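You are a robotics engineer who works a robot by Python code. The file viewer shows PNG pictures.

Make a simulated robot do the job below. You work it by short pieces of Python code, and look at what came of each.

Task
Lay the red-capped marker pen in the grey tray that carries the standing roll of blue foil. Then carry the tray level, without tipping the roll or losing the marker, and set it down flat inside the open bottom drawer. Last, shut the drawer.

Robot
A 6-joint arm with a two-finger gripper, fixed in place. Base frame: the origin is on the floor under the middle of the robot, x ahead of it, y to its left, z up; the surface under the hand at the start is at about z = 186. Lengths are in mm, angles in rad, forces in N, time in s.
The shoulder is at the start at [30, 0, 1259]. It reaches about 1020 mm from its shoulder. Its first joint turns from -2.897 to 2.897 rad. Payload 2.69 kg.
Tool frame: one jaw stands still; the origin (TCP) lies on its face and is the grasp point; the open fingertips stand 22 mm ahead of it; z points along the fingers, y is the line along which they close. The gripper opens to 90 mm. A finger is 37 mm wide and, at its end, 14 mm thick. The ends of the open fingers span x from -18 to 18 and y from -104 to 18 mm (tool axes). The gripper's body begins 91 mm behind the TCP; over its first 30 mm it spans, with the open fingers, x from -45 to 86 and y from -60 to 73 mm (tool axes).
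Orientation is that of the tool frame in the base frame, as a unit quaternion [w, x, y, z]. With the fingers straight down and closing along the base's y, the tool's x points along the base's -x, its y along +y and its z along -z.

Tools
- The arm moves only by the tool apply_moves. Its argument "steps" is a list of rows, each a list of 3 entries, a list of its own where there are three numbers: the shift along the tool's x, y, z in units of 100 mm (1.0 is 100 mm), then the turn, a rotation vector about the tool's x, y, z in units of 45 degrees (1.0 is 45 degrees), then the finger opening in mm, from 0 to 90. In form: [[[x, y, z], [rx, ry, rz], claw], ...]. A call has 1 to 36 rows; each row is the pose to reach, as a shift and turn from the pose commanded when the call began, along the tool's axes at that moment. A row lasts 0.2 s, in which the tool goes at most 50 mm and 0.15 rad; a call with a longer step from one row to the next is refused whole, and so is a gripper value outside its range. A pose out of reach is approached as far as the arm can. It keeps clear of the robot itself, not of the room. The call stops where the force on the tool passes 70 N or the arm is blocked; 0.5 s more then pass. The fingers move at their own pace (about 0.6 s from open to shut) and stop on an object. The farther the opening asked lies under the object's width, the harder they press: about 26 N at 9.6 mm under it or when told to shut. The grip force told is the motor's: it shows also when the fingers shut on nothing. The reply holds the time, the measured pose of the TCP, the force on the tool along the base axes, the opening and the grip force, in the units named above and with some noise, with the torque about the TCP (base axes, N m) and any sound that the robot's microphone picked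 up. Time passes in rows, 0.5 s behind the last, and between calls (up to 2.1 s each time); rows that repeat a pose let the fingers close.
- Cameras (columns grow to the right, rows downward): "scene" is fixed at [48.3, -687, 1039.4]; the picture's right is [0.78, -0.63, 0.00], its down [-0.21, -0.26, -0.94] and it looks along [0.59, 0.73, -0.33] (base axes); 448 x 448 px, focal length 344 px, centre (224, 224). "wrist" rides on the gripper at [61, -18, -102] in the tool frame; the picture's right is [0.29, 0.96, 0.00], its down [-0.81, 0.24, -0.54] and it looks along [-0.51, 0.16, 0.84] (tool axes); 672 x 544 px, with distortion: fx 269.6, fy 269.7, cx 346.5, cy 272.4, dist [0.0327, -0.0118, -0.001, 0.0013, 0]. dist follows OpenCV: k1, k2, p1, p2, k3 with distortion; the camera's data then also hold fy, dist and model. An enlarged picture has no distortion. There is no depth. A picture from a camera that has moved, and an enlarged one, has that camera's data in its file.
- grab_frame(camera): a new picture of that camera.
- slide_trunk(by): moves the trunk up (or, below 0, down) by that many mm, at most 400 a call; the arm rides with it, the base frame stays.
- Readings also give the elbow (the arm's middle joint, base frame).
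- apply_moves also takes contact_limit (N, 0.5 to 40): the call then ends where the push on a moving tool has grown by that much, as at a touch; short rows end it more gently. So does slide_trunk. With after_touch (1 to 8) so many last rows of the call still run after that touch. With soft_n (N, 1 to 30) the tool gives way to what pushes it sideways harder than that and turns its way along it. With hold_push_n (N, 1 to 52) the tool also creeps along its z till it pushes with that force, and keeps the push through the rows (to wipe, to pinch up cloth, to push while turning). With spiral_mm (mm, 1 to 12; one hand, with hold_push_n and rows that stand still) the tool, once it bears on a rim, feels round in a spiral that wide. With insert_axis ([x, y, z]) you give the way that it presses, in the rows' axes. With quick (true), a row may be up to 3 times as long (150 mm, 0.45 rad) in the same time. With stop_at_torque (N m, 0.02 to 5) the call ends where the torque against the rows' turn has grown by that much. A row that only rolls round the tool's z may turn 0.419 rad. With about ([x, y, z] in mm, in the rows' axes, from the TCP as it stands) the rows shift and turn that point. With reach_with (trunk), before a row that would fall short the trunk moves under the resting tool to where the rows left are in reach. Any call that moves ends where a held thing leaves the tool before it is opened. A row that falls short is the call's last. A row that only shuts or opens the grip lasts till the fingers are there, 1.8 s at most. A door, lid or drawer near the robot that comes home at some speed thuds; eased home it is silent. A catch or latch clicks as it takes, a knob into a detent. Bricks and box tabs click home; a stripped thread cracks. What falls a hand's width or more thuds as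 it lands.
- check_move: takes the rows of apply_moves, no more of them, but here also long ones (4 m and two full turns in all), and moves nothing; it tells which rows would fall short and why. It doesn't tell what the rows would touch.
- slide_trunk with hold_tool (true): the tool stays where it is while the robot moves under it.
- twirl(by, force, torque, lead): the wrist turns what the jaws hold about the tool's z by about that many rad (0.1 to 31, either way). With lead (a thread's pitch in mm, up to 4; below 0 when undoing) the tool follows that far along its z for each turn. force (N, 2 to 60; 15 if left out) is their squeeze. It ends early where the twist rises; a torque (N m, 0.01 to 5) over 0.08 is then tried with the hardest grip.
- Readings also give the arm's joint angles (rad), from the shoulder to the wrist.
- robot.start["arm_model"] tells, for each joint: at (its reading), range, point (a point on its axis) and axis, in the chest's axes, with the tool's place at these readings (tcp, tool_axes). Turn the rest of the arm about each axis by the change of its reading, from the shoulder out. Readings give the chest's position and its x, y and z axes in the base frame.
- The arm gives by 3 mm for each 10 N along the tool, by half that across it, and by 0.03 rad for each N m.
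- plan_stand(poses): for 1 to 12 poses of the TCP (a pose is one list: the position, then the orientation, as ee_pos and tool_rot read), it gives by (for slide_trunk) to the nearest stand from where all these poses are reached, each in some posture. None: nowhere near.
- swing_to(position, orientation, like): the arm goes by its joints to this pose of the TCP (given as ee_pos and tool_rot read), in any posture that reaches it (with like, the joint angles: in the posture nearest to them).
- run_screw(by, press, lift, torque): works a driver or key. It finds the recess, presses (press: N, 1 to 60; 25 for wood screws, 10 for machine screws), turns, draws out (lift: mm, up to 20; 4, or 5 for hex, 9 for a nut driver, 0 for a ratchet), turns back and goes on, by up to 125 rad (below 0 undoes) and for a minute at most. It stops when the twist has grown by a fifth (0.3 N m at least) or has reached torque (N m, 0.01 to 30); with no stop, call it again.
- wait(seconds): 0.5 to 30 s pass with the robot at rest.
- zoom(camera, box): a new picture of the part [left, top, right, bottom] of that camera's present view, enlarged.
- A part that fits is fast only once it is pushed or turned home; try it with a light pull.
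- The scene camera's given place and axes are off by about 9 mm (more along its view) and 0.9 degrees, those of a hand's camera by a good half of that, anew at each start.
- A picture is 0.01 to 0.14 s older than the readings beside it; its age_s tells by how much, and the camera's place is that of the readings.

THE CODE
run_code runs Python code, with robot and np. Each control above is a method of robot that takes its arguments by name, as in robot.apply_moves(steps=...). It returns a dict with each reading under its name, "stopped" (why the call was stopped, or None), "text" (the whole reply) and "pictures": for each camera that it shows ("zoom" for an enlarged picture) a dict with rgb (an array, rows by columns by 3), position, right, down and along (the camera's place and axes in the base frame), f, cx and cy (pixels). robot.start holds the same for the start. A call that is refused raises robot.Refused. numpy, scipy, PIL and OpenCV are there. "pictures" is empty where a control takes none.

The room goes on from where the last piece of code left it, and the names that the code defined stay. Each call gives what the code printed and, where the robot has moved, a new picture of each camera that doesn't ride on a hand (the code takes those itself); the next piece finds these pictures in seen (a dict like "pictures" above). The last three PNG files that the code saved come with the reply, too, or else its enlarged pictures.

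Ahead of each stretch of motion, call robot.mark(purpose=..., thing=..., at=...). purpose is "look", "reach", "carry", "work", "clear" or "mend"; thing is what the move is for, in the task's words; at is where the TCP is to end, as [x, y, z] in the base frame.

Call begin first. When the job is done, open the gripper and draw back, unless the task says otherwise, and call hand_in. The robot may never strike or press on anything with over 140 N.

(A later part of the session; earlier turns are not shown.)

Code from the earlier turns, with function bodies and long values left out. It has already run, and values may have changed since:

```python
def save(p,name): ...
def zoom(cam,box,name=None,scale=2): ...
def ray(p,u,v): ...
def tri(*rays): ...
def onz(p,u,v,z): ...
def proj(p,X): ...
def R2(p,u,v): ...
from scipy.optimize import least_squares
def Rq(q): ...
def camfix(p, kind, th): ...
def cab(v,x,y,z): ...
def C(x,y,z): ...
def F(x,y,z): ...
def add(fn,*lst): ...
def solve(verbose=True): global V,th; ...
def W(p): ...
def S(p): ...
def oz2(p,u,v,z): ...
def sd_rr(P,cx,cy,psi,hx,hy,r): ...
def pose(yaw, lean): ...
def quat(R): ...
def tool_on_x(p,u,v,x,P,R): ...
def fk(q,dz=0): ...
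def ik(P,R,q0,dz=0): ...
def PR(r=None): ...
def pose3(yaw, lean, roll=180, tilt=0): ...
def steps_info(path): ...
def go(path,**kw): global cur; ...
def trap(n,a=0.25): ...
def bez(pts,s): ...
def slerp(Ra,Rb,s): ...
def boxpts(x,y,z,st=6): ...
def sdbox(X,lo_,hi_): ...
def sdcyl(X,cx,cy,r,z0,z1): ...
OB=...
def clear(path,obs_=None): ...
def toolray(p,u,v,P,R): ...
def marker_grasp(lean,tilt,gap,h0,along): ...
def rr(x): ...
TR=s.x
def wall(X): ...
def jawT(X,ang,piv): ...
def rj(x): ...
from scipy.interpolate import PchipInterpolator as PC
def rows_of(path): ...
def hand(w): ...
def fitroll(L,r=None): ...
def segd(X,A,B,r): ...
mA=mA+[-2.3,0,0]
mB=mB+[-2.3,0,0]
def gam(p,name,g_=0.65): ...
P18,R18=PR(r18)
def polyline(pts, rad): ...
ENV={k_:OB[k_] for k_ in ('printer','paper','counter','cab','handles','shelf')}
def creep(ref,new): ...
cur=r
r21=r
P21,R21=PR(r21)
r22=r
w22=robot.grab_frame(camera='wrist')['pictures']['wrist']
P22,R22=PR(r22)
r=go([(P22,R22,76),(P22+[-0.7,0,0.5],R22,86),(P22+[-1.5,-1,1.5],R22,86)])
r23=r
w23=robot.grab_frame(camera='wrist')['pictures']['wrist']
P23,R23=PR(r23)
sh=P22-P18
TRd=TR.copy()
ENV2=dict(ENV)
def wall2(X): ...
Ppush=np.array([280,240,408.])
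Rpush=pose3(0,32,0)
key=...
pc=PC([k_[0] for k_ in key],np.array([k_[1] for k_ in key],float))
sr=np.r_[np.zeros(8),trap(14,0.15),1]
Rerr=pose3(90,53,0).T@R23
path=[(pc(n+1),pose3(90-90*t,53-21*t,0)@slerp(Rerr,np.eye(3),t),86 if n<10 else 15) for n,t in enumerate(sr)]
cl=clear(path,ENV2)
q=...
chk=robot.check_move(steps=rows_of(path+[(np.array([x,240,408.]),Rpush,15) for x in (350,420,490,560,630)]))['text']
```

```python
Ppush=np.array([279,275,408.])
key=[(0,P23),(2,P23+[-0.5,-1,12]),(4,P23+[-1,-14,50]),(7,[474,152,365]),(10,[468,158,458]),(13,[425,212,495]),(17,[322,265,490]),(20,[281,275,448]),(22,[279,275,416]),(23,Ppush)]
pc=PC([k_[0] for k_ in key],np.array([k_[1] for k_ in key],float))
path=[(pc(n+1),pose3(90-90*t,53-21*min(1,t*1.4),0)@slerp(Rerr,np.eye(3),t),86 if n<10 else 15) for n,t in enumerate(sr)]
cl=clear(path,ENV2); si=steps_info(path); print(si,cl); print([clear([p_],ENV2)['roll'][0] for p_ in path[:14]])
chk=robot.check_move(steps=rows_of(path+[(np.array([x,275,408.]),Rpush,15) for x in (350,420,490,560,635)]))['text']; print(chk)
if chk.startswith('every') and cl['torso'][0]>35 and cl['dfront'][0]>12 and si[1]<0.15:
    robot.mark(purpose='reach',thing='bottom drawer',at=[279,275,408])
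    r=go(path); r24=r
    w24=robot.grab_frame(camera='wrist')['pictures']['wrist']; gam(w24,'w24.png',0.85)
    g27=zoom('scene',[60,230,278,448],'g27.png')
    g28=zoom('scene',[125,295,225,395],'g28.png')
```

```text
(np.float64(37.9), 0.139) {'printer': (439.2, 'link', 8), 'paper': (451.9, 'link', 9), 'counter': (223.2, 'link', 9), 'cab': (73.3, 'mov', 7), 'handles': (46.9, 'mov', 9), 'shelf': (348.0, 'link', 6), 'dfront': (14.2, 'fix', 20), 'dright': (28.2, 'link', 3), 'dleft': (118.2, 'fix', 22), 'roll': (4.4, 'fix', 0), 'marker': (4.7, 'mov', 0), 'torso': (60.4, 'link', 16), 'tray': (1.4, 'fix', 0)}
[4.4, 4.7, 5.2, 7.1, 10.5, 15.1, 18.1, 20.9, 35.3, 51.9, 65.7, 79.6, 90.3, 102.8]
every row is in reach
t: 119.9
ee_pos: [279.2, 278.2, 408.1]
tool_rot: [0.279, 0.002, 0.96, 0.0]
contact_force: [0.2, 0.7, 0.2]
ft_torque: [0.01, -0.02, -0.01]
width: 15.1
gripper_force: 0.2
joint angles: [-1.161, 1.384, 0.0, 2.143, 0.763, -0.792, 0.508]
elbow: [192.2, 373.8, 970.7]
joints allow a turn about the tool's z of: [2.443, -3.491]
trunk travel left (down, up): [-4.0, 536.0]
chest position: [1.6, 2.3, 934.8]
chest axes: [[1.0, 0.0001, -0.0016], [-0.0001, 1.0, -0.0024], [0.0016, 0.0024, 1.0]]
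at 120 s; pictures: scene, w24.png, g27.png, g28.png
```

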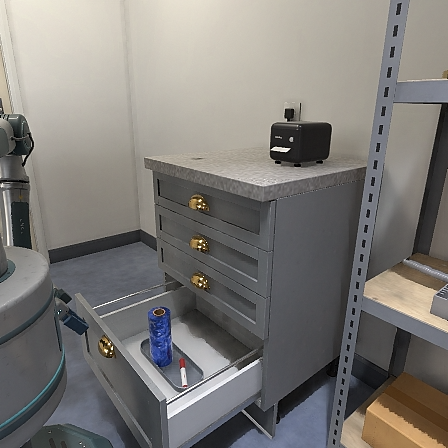

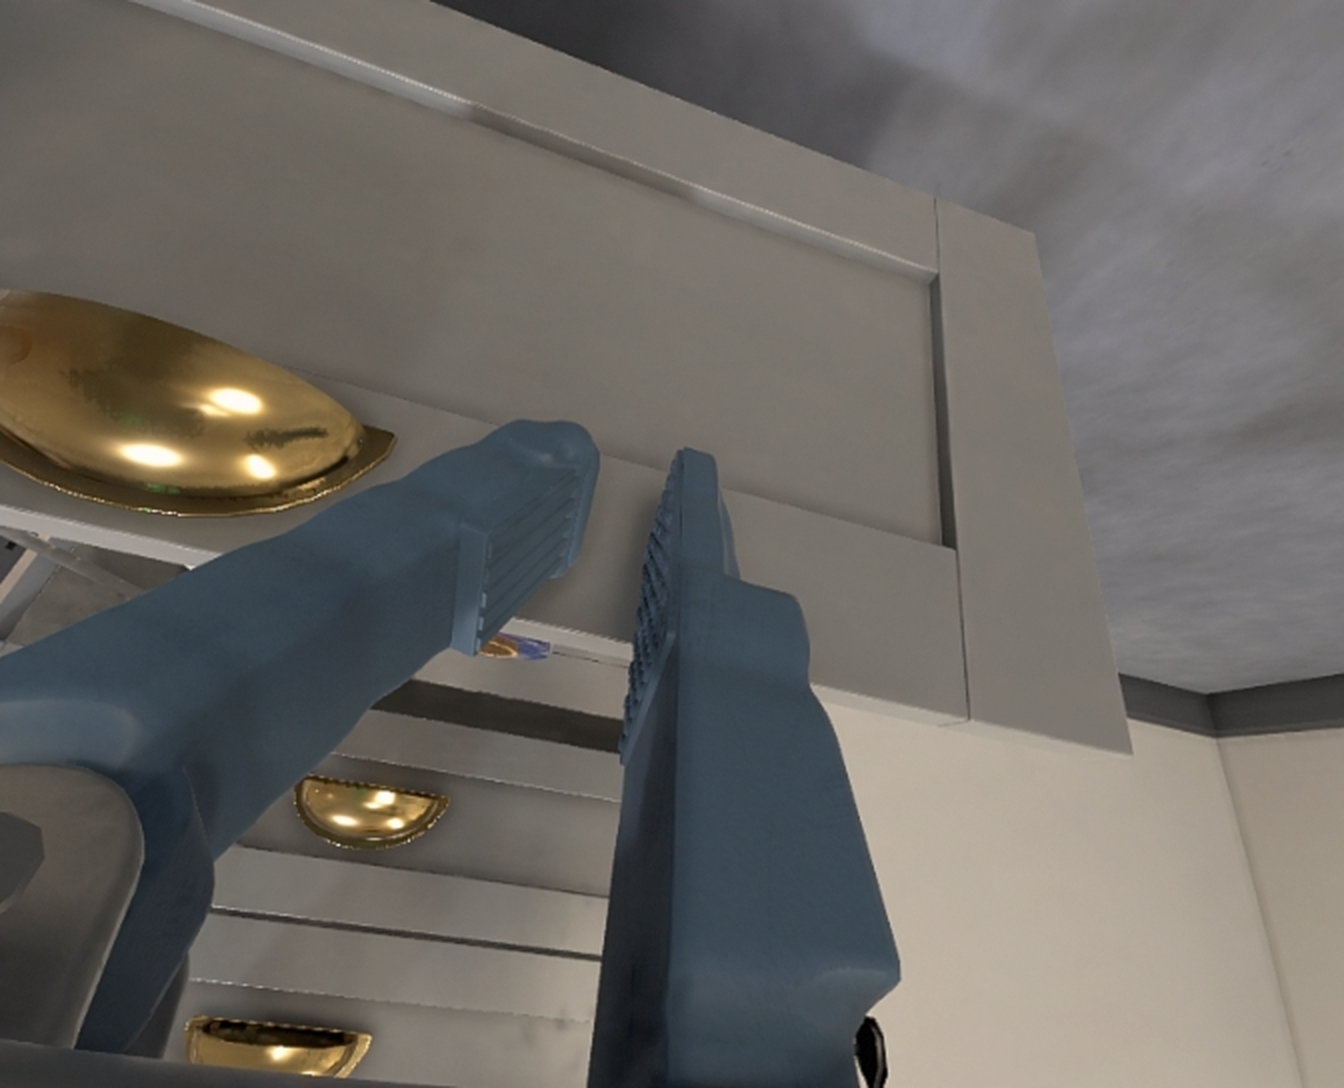

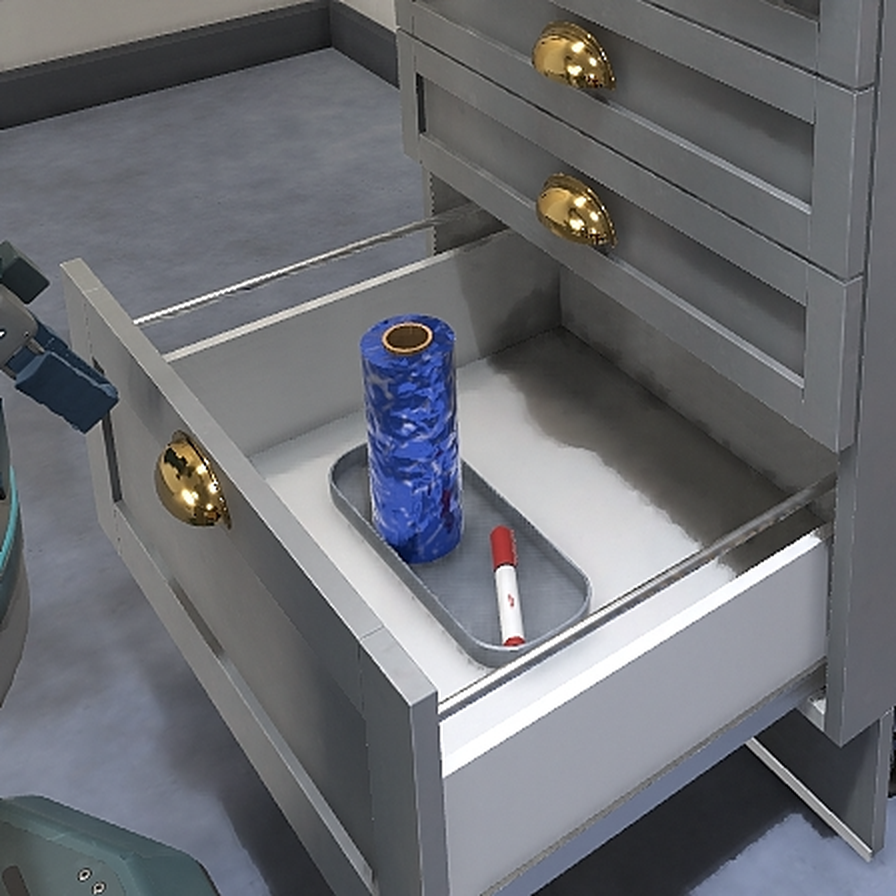

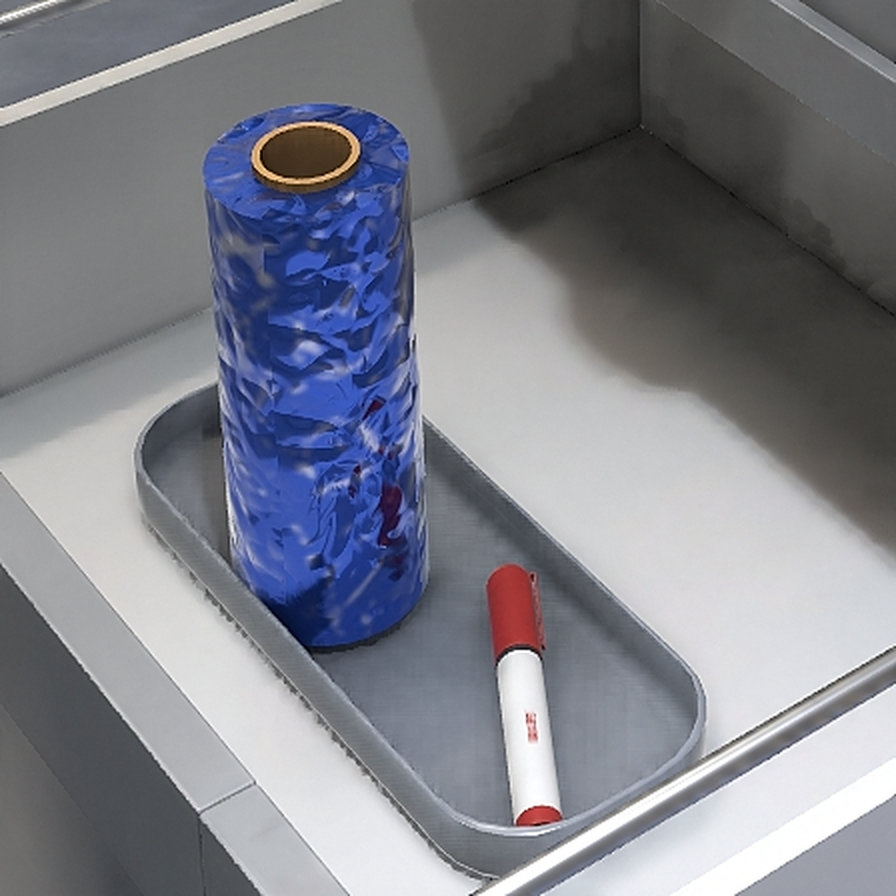

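```python
top=np.array([oz2(S(g28),u,v,383)[:2] for u,v in [(203,175),(212,147),(250,117),(320,103),(375,112),(409,145),(388,192),(300,219),(228,207)]])
s=least_squares(lambda x:np.hypot(*(top-x[:2]).T)-x[2],[520,212,39]); print('roll top circle',s.x,s.fun)
P24,R24=PR(r24)
robot.mark(purpose='work',thing='bottom drawer',at=[625,278,408])
v=np.array([3,5,5,5,6,8,11,14,17,20,22,22,22,22,22,22,20,18,15,12,9,6,3],float); xs=np.cumsum(v)*(588-P24[0])/v.sum()
path=[(P24+np.array([x,0,0]),R24,15) for x in xs]
r=go(path); r25=r
w25=robot.grab_frame(camera='wrist')['pictures']['wrist']; gam(w25,'w25.png',0.7)
g29=zoom('scene',[110,230,328,448],'g29.png')
```

```text
roll top circle [519.64 210.62  38.85] [-0.24 -0.39  0.73  0.05 -0.24 -0.54  0.78 -0.32  0.17]
t: 124.7
ee_pos: [585.3, 278.5, 405.9]
tool_rot: [0.275, 0.0, 0.961, -0.001]
contact_force: [-4.6, -0.2, -0.2]
ft_torque: [-0.03, 0.09, 0.01]
width: 15.1
gripper_force: 0.1
joint angles: [-0.574, 1.384, 0.0, 1.585, 0.778, -0.428, -0.229]
elbow: [368.0, 220.4, 972.3]
joints allow a turn about the tool's z of: [3.142, -2.793]
trunk travel left (down, up): [-4.0, 536.0]
chest position: [3.0, 1.6, 934.9]
chest axes: [[1.0, 0.0, -0.0031], [0.0, 1.0, -0.0018], [0.0031, 0.0018, 1.0]]
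at 125 s; pictures: scene, w25.png, g29.png
```

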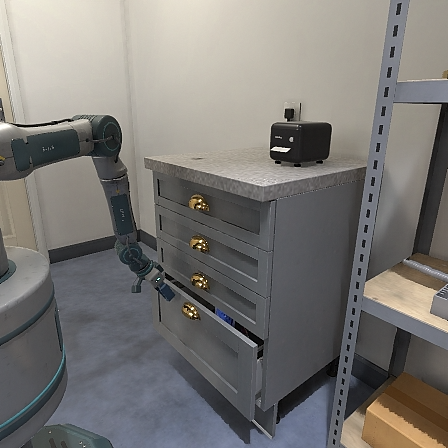

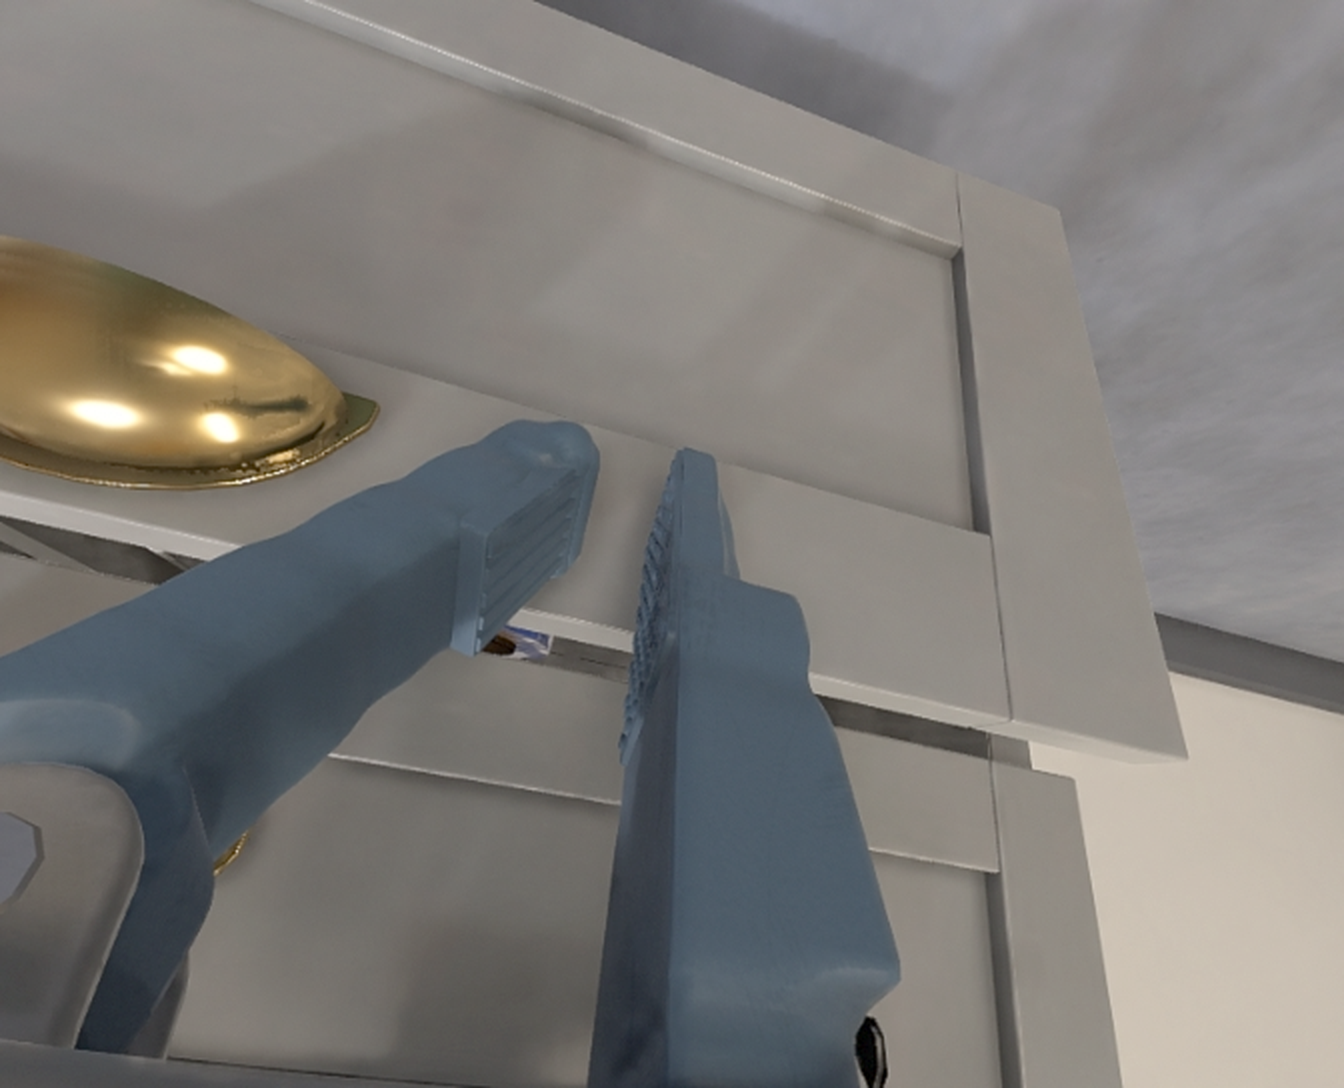

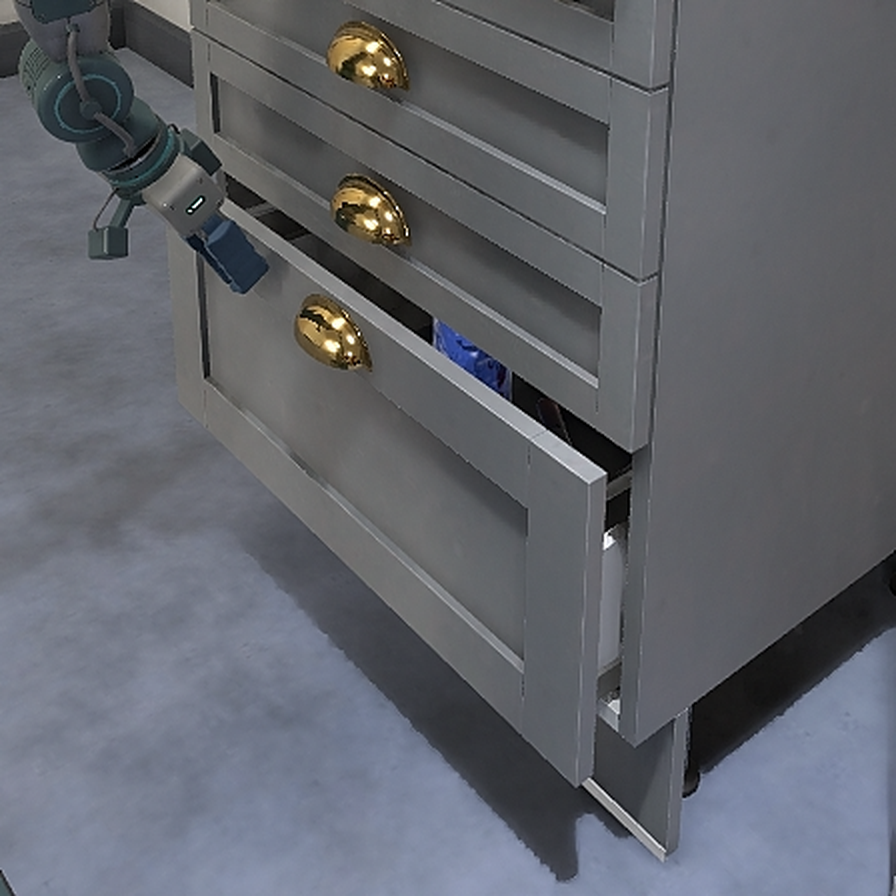

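```python
P25,R25=PR(r25)
path=[(P25+np.array([x,0,0]),R25,15) for x in (2,6,11,16,21,26,30,33.5,36.5,39,41,43,45,47)]
r=go(path,contact_limit=9); r26=r
w26=robot.grab_frame(camera='wrist')['pictures']['wrist']; gam(w26,'w26.png',0.7)
g30=zoom('scene',[110,230,328,448],'g30.png')
```

```text
t: 127.8
ee_pos: [625.1, 278.3, 406.5]
tool_rot: [0.276, 0.0, 0.961, 0.0]
contact_force: [-2.4, 0.0, 0.9]
ft_torque: [0.01, 0.0, 0.01]
width: 15.1
gripper_force: 0.0
joint angles: [-0.536, 1.408, 0.0, 1.47, 0.888, -0.36, -0.389]
elbow: [377.6, 206.9, 958.9]
joints allow a turn about the tool's z of: [3.316, -2.618]
trunk travel left (down, up): [-4.0, 536.0]
chest position: [3.1, 1.5, 935.0]
chest axes: [[1.0, -0.0003, -0.0032], [0.0002, 1.0, -0.0017], [0.0032, 0.0017, 1.0]]
heard: click
stopped in row 13: the force on the tool changed by as much as was asked; the commanded pose now lies on the row's line, as far along as the tool got
at 128 s; pictures: scene, w26.png, g30.png
```

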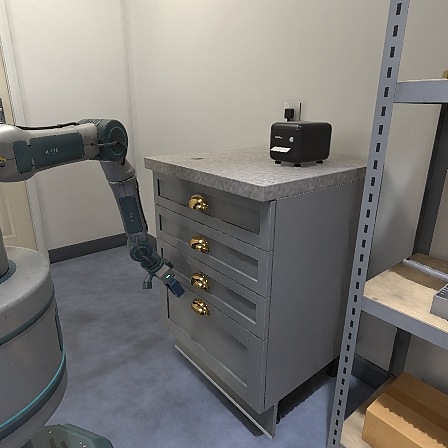

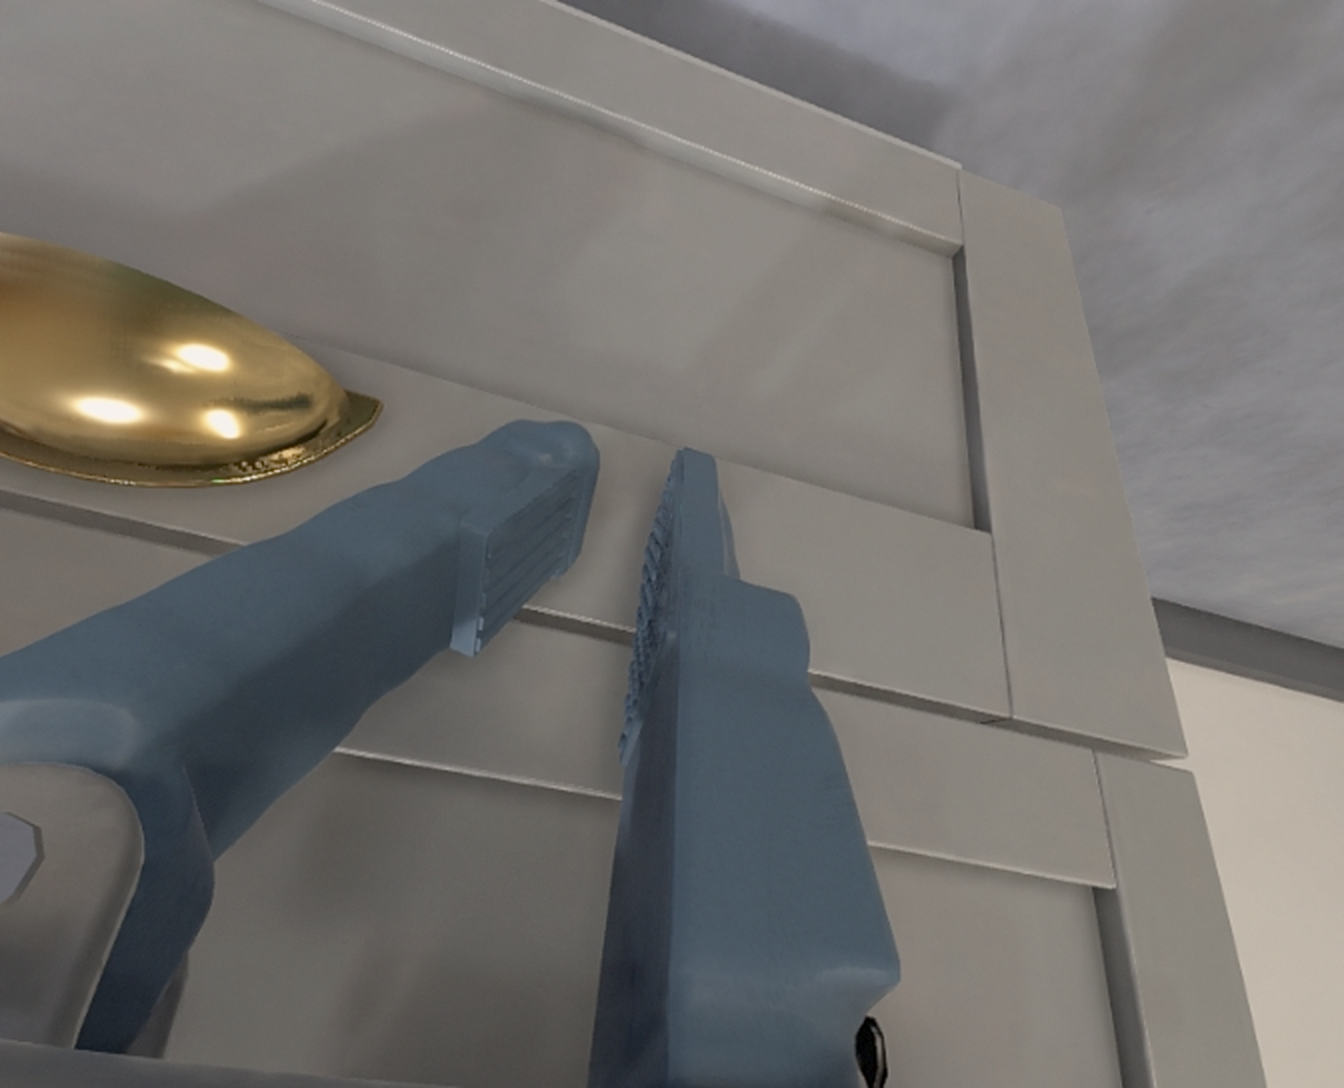

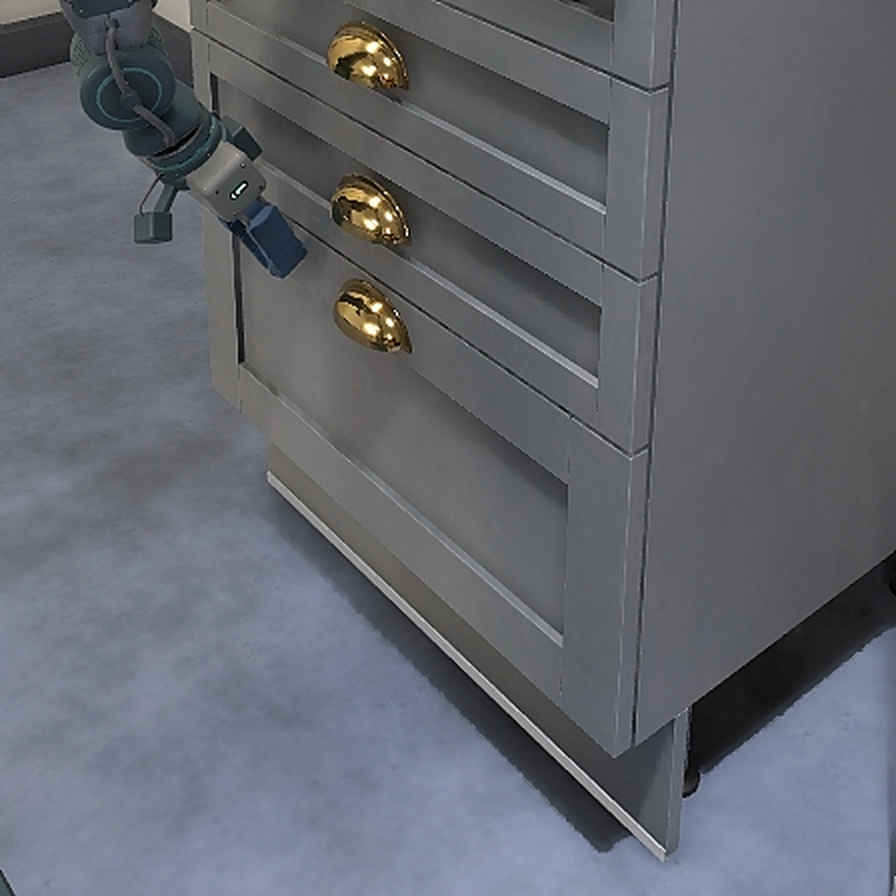

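```python
P26,R26=PR(r26)
robot.mark(purpose='clear',thing='bottom drawer',at=[485,278,486])
path=[(P26+np.array([-140,0,80])*np.array([s,0,s*s]),R26,15 if s<0.45 else 90) for s in trap(8,0.4)]
r=go(path); r27=r
w27=robot.grab_frame(camera='wrist')['pictures']['wrist']; gam(w27,'w27.png',0.8)
g31=zoom('scene',[200,300,330,430],'g31.png')
```

```text
t: 129.8
ee_pos: [484.9, 278.5, 486.4]
tool_rot: [0.278, 0.002, 0.961, -0.001]
contact_force: [0.1, 0.0, -0.1]
ft_torque: [-0.01, -0.04, 0.0]
width: 90.2
gripper_force: 0.1
joint angles: [-0.705, 1.152, 0.0, 1.986, 0.709, -0.564, 0.0]
elbow: [321.1, 250.5, 1063.6]
joints allow a turn about the tool's z of: [2.967, -2.967]
trunk travel left (down, up): [-4.0, 536.0]
chest position: [2.7, 1.7, 935.0]
chest axes: [[1.0, 0.0, -0.0028], [0.0, 1.0, -0.0019], [0.0028, 0.0019, 1.0]]
at 130 s; pictures: scene, w27.png, g31.png
```

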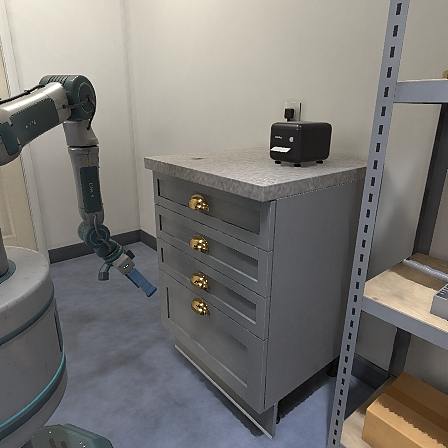

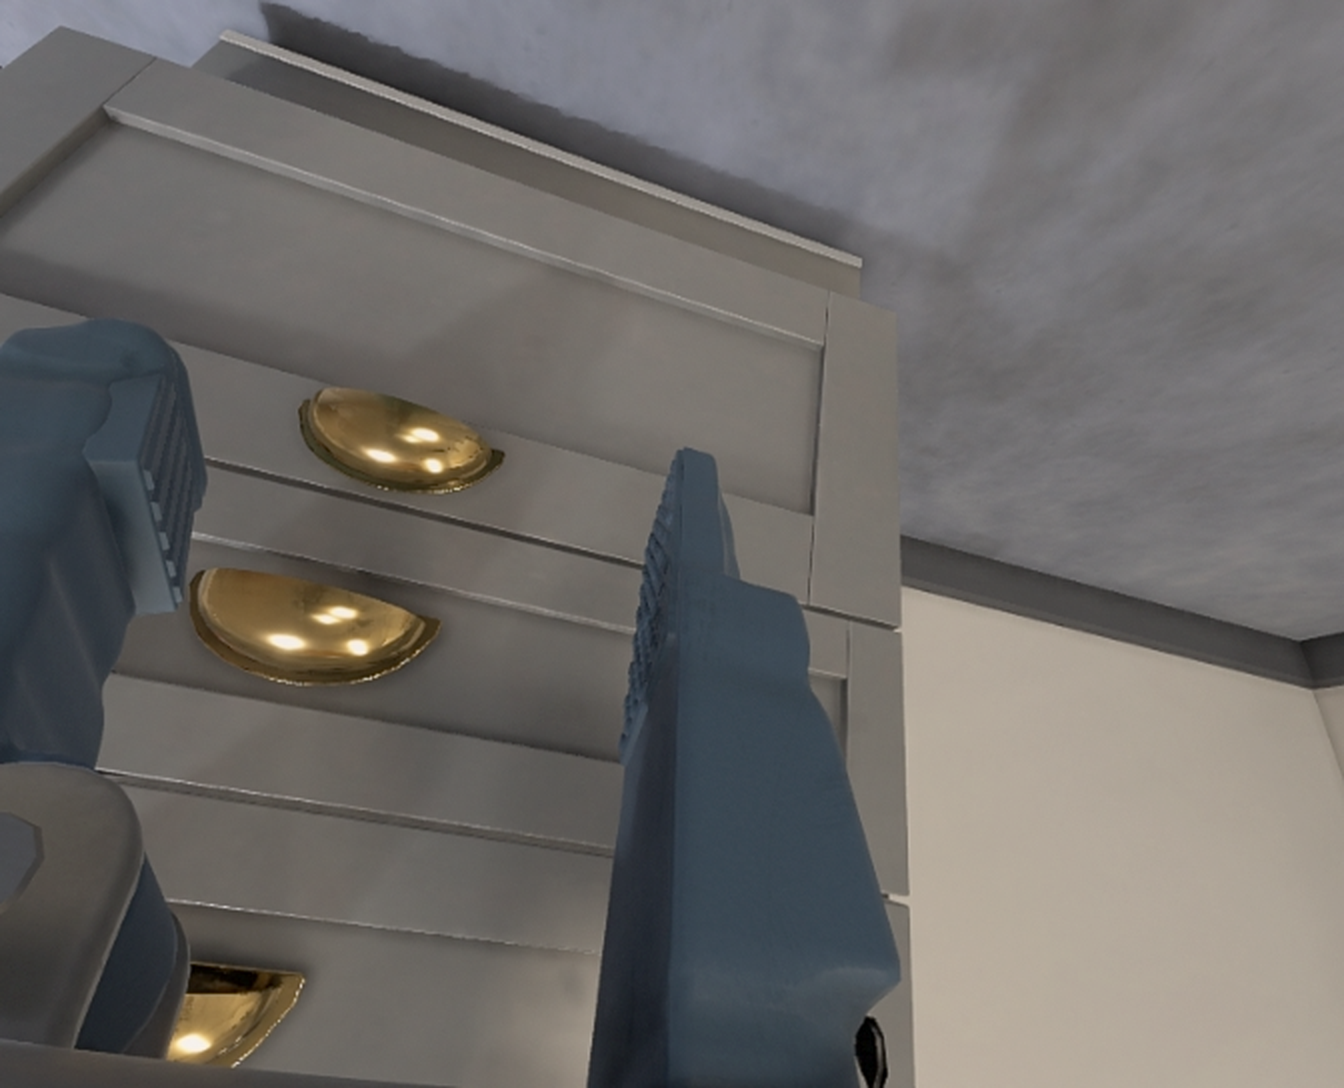

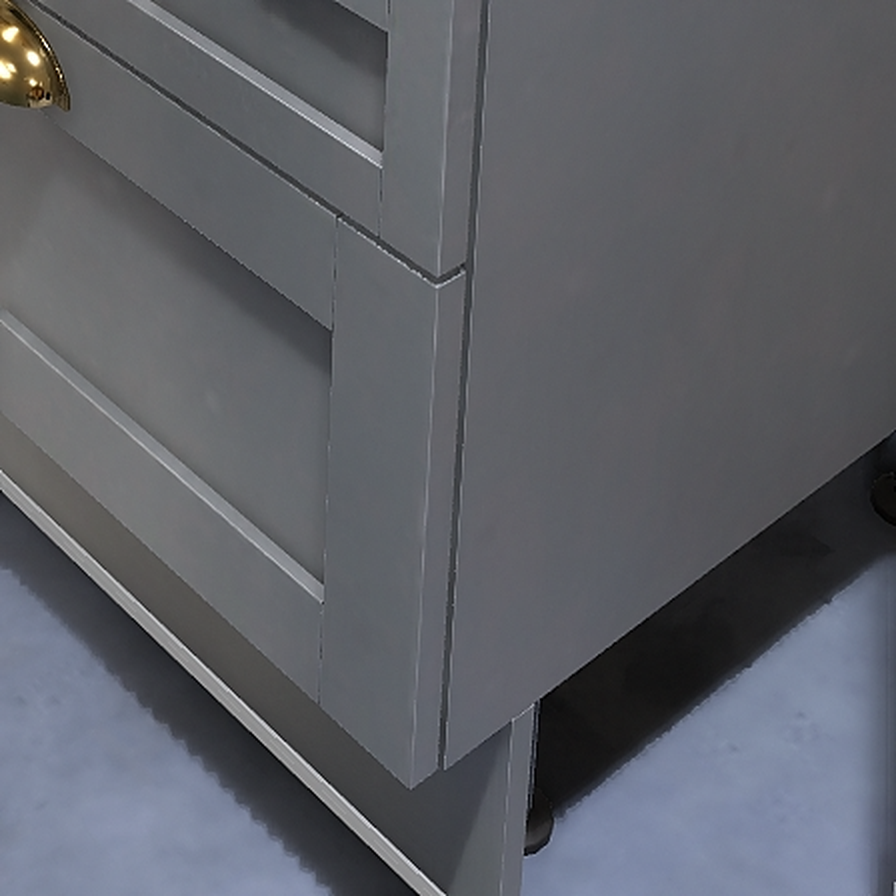

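Request:
hand_in()

```text
Handed in.
```

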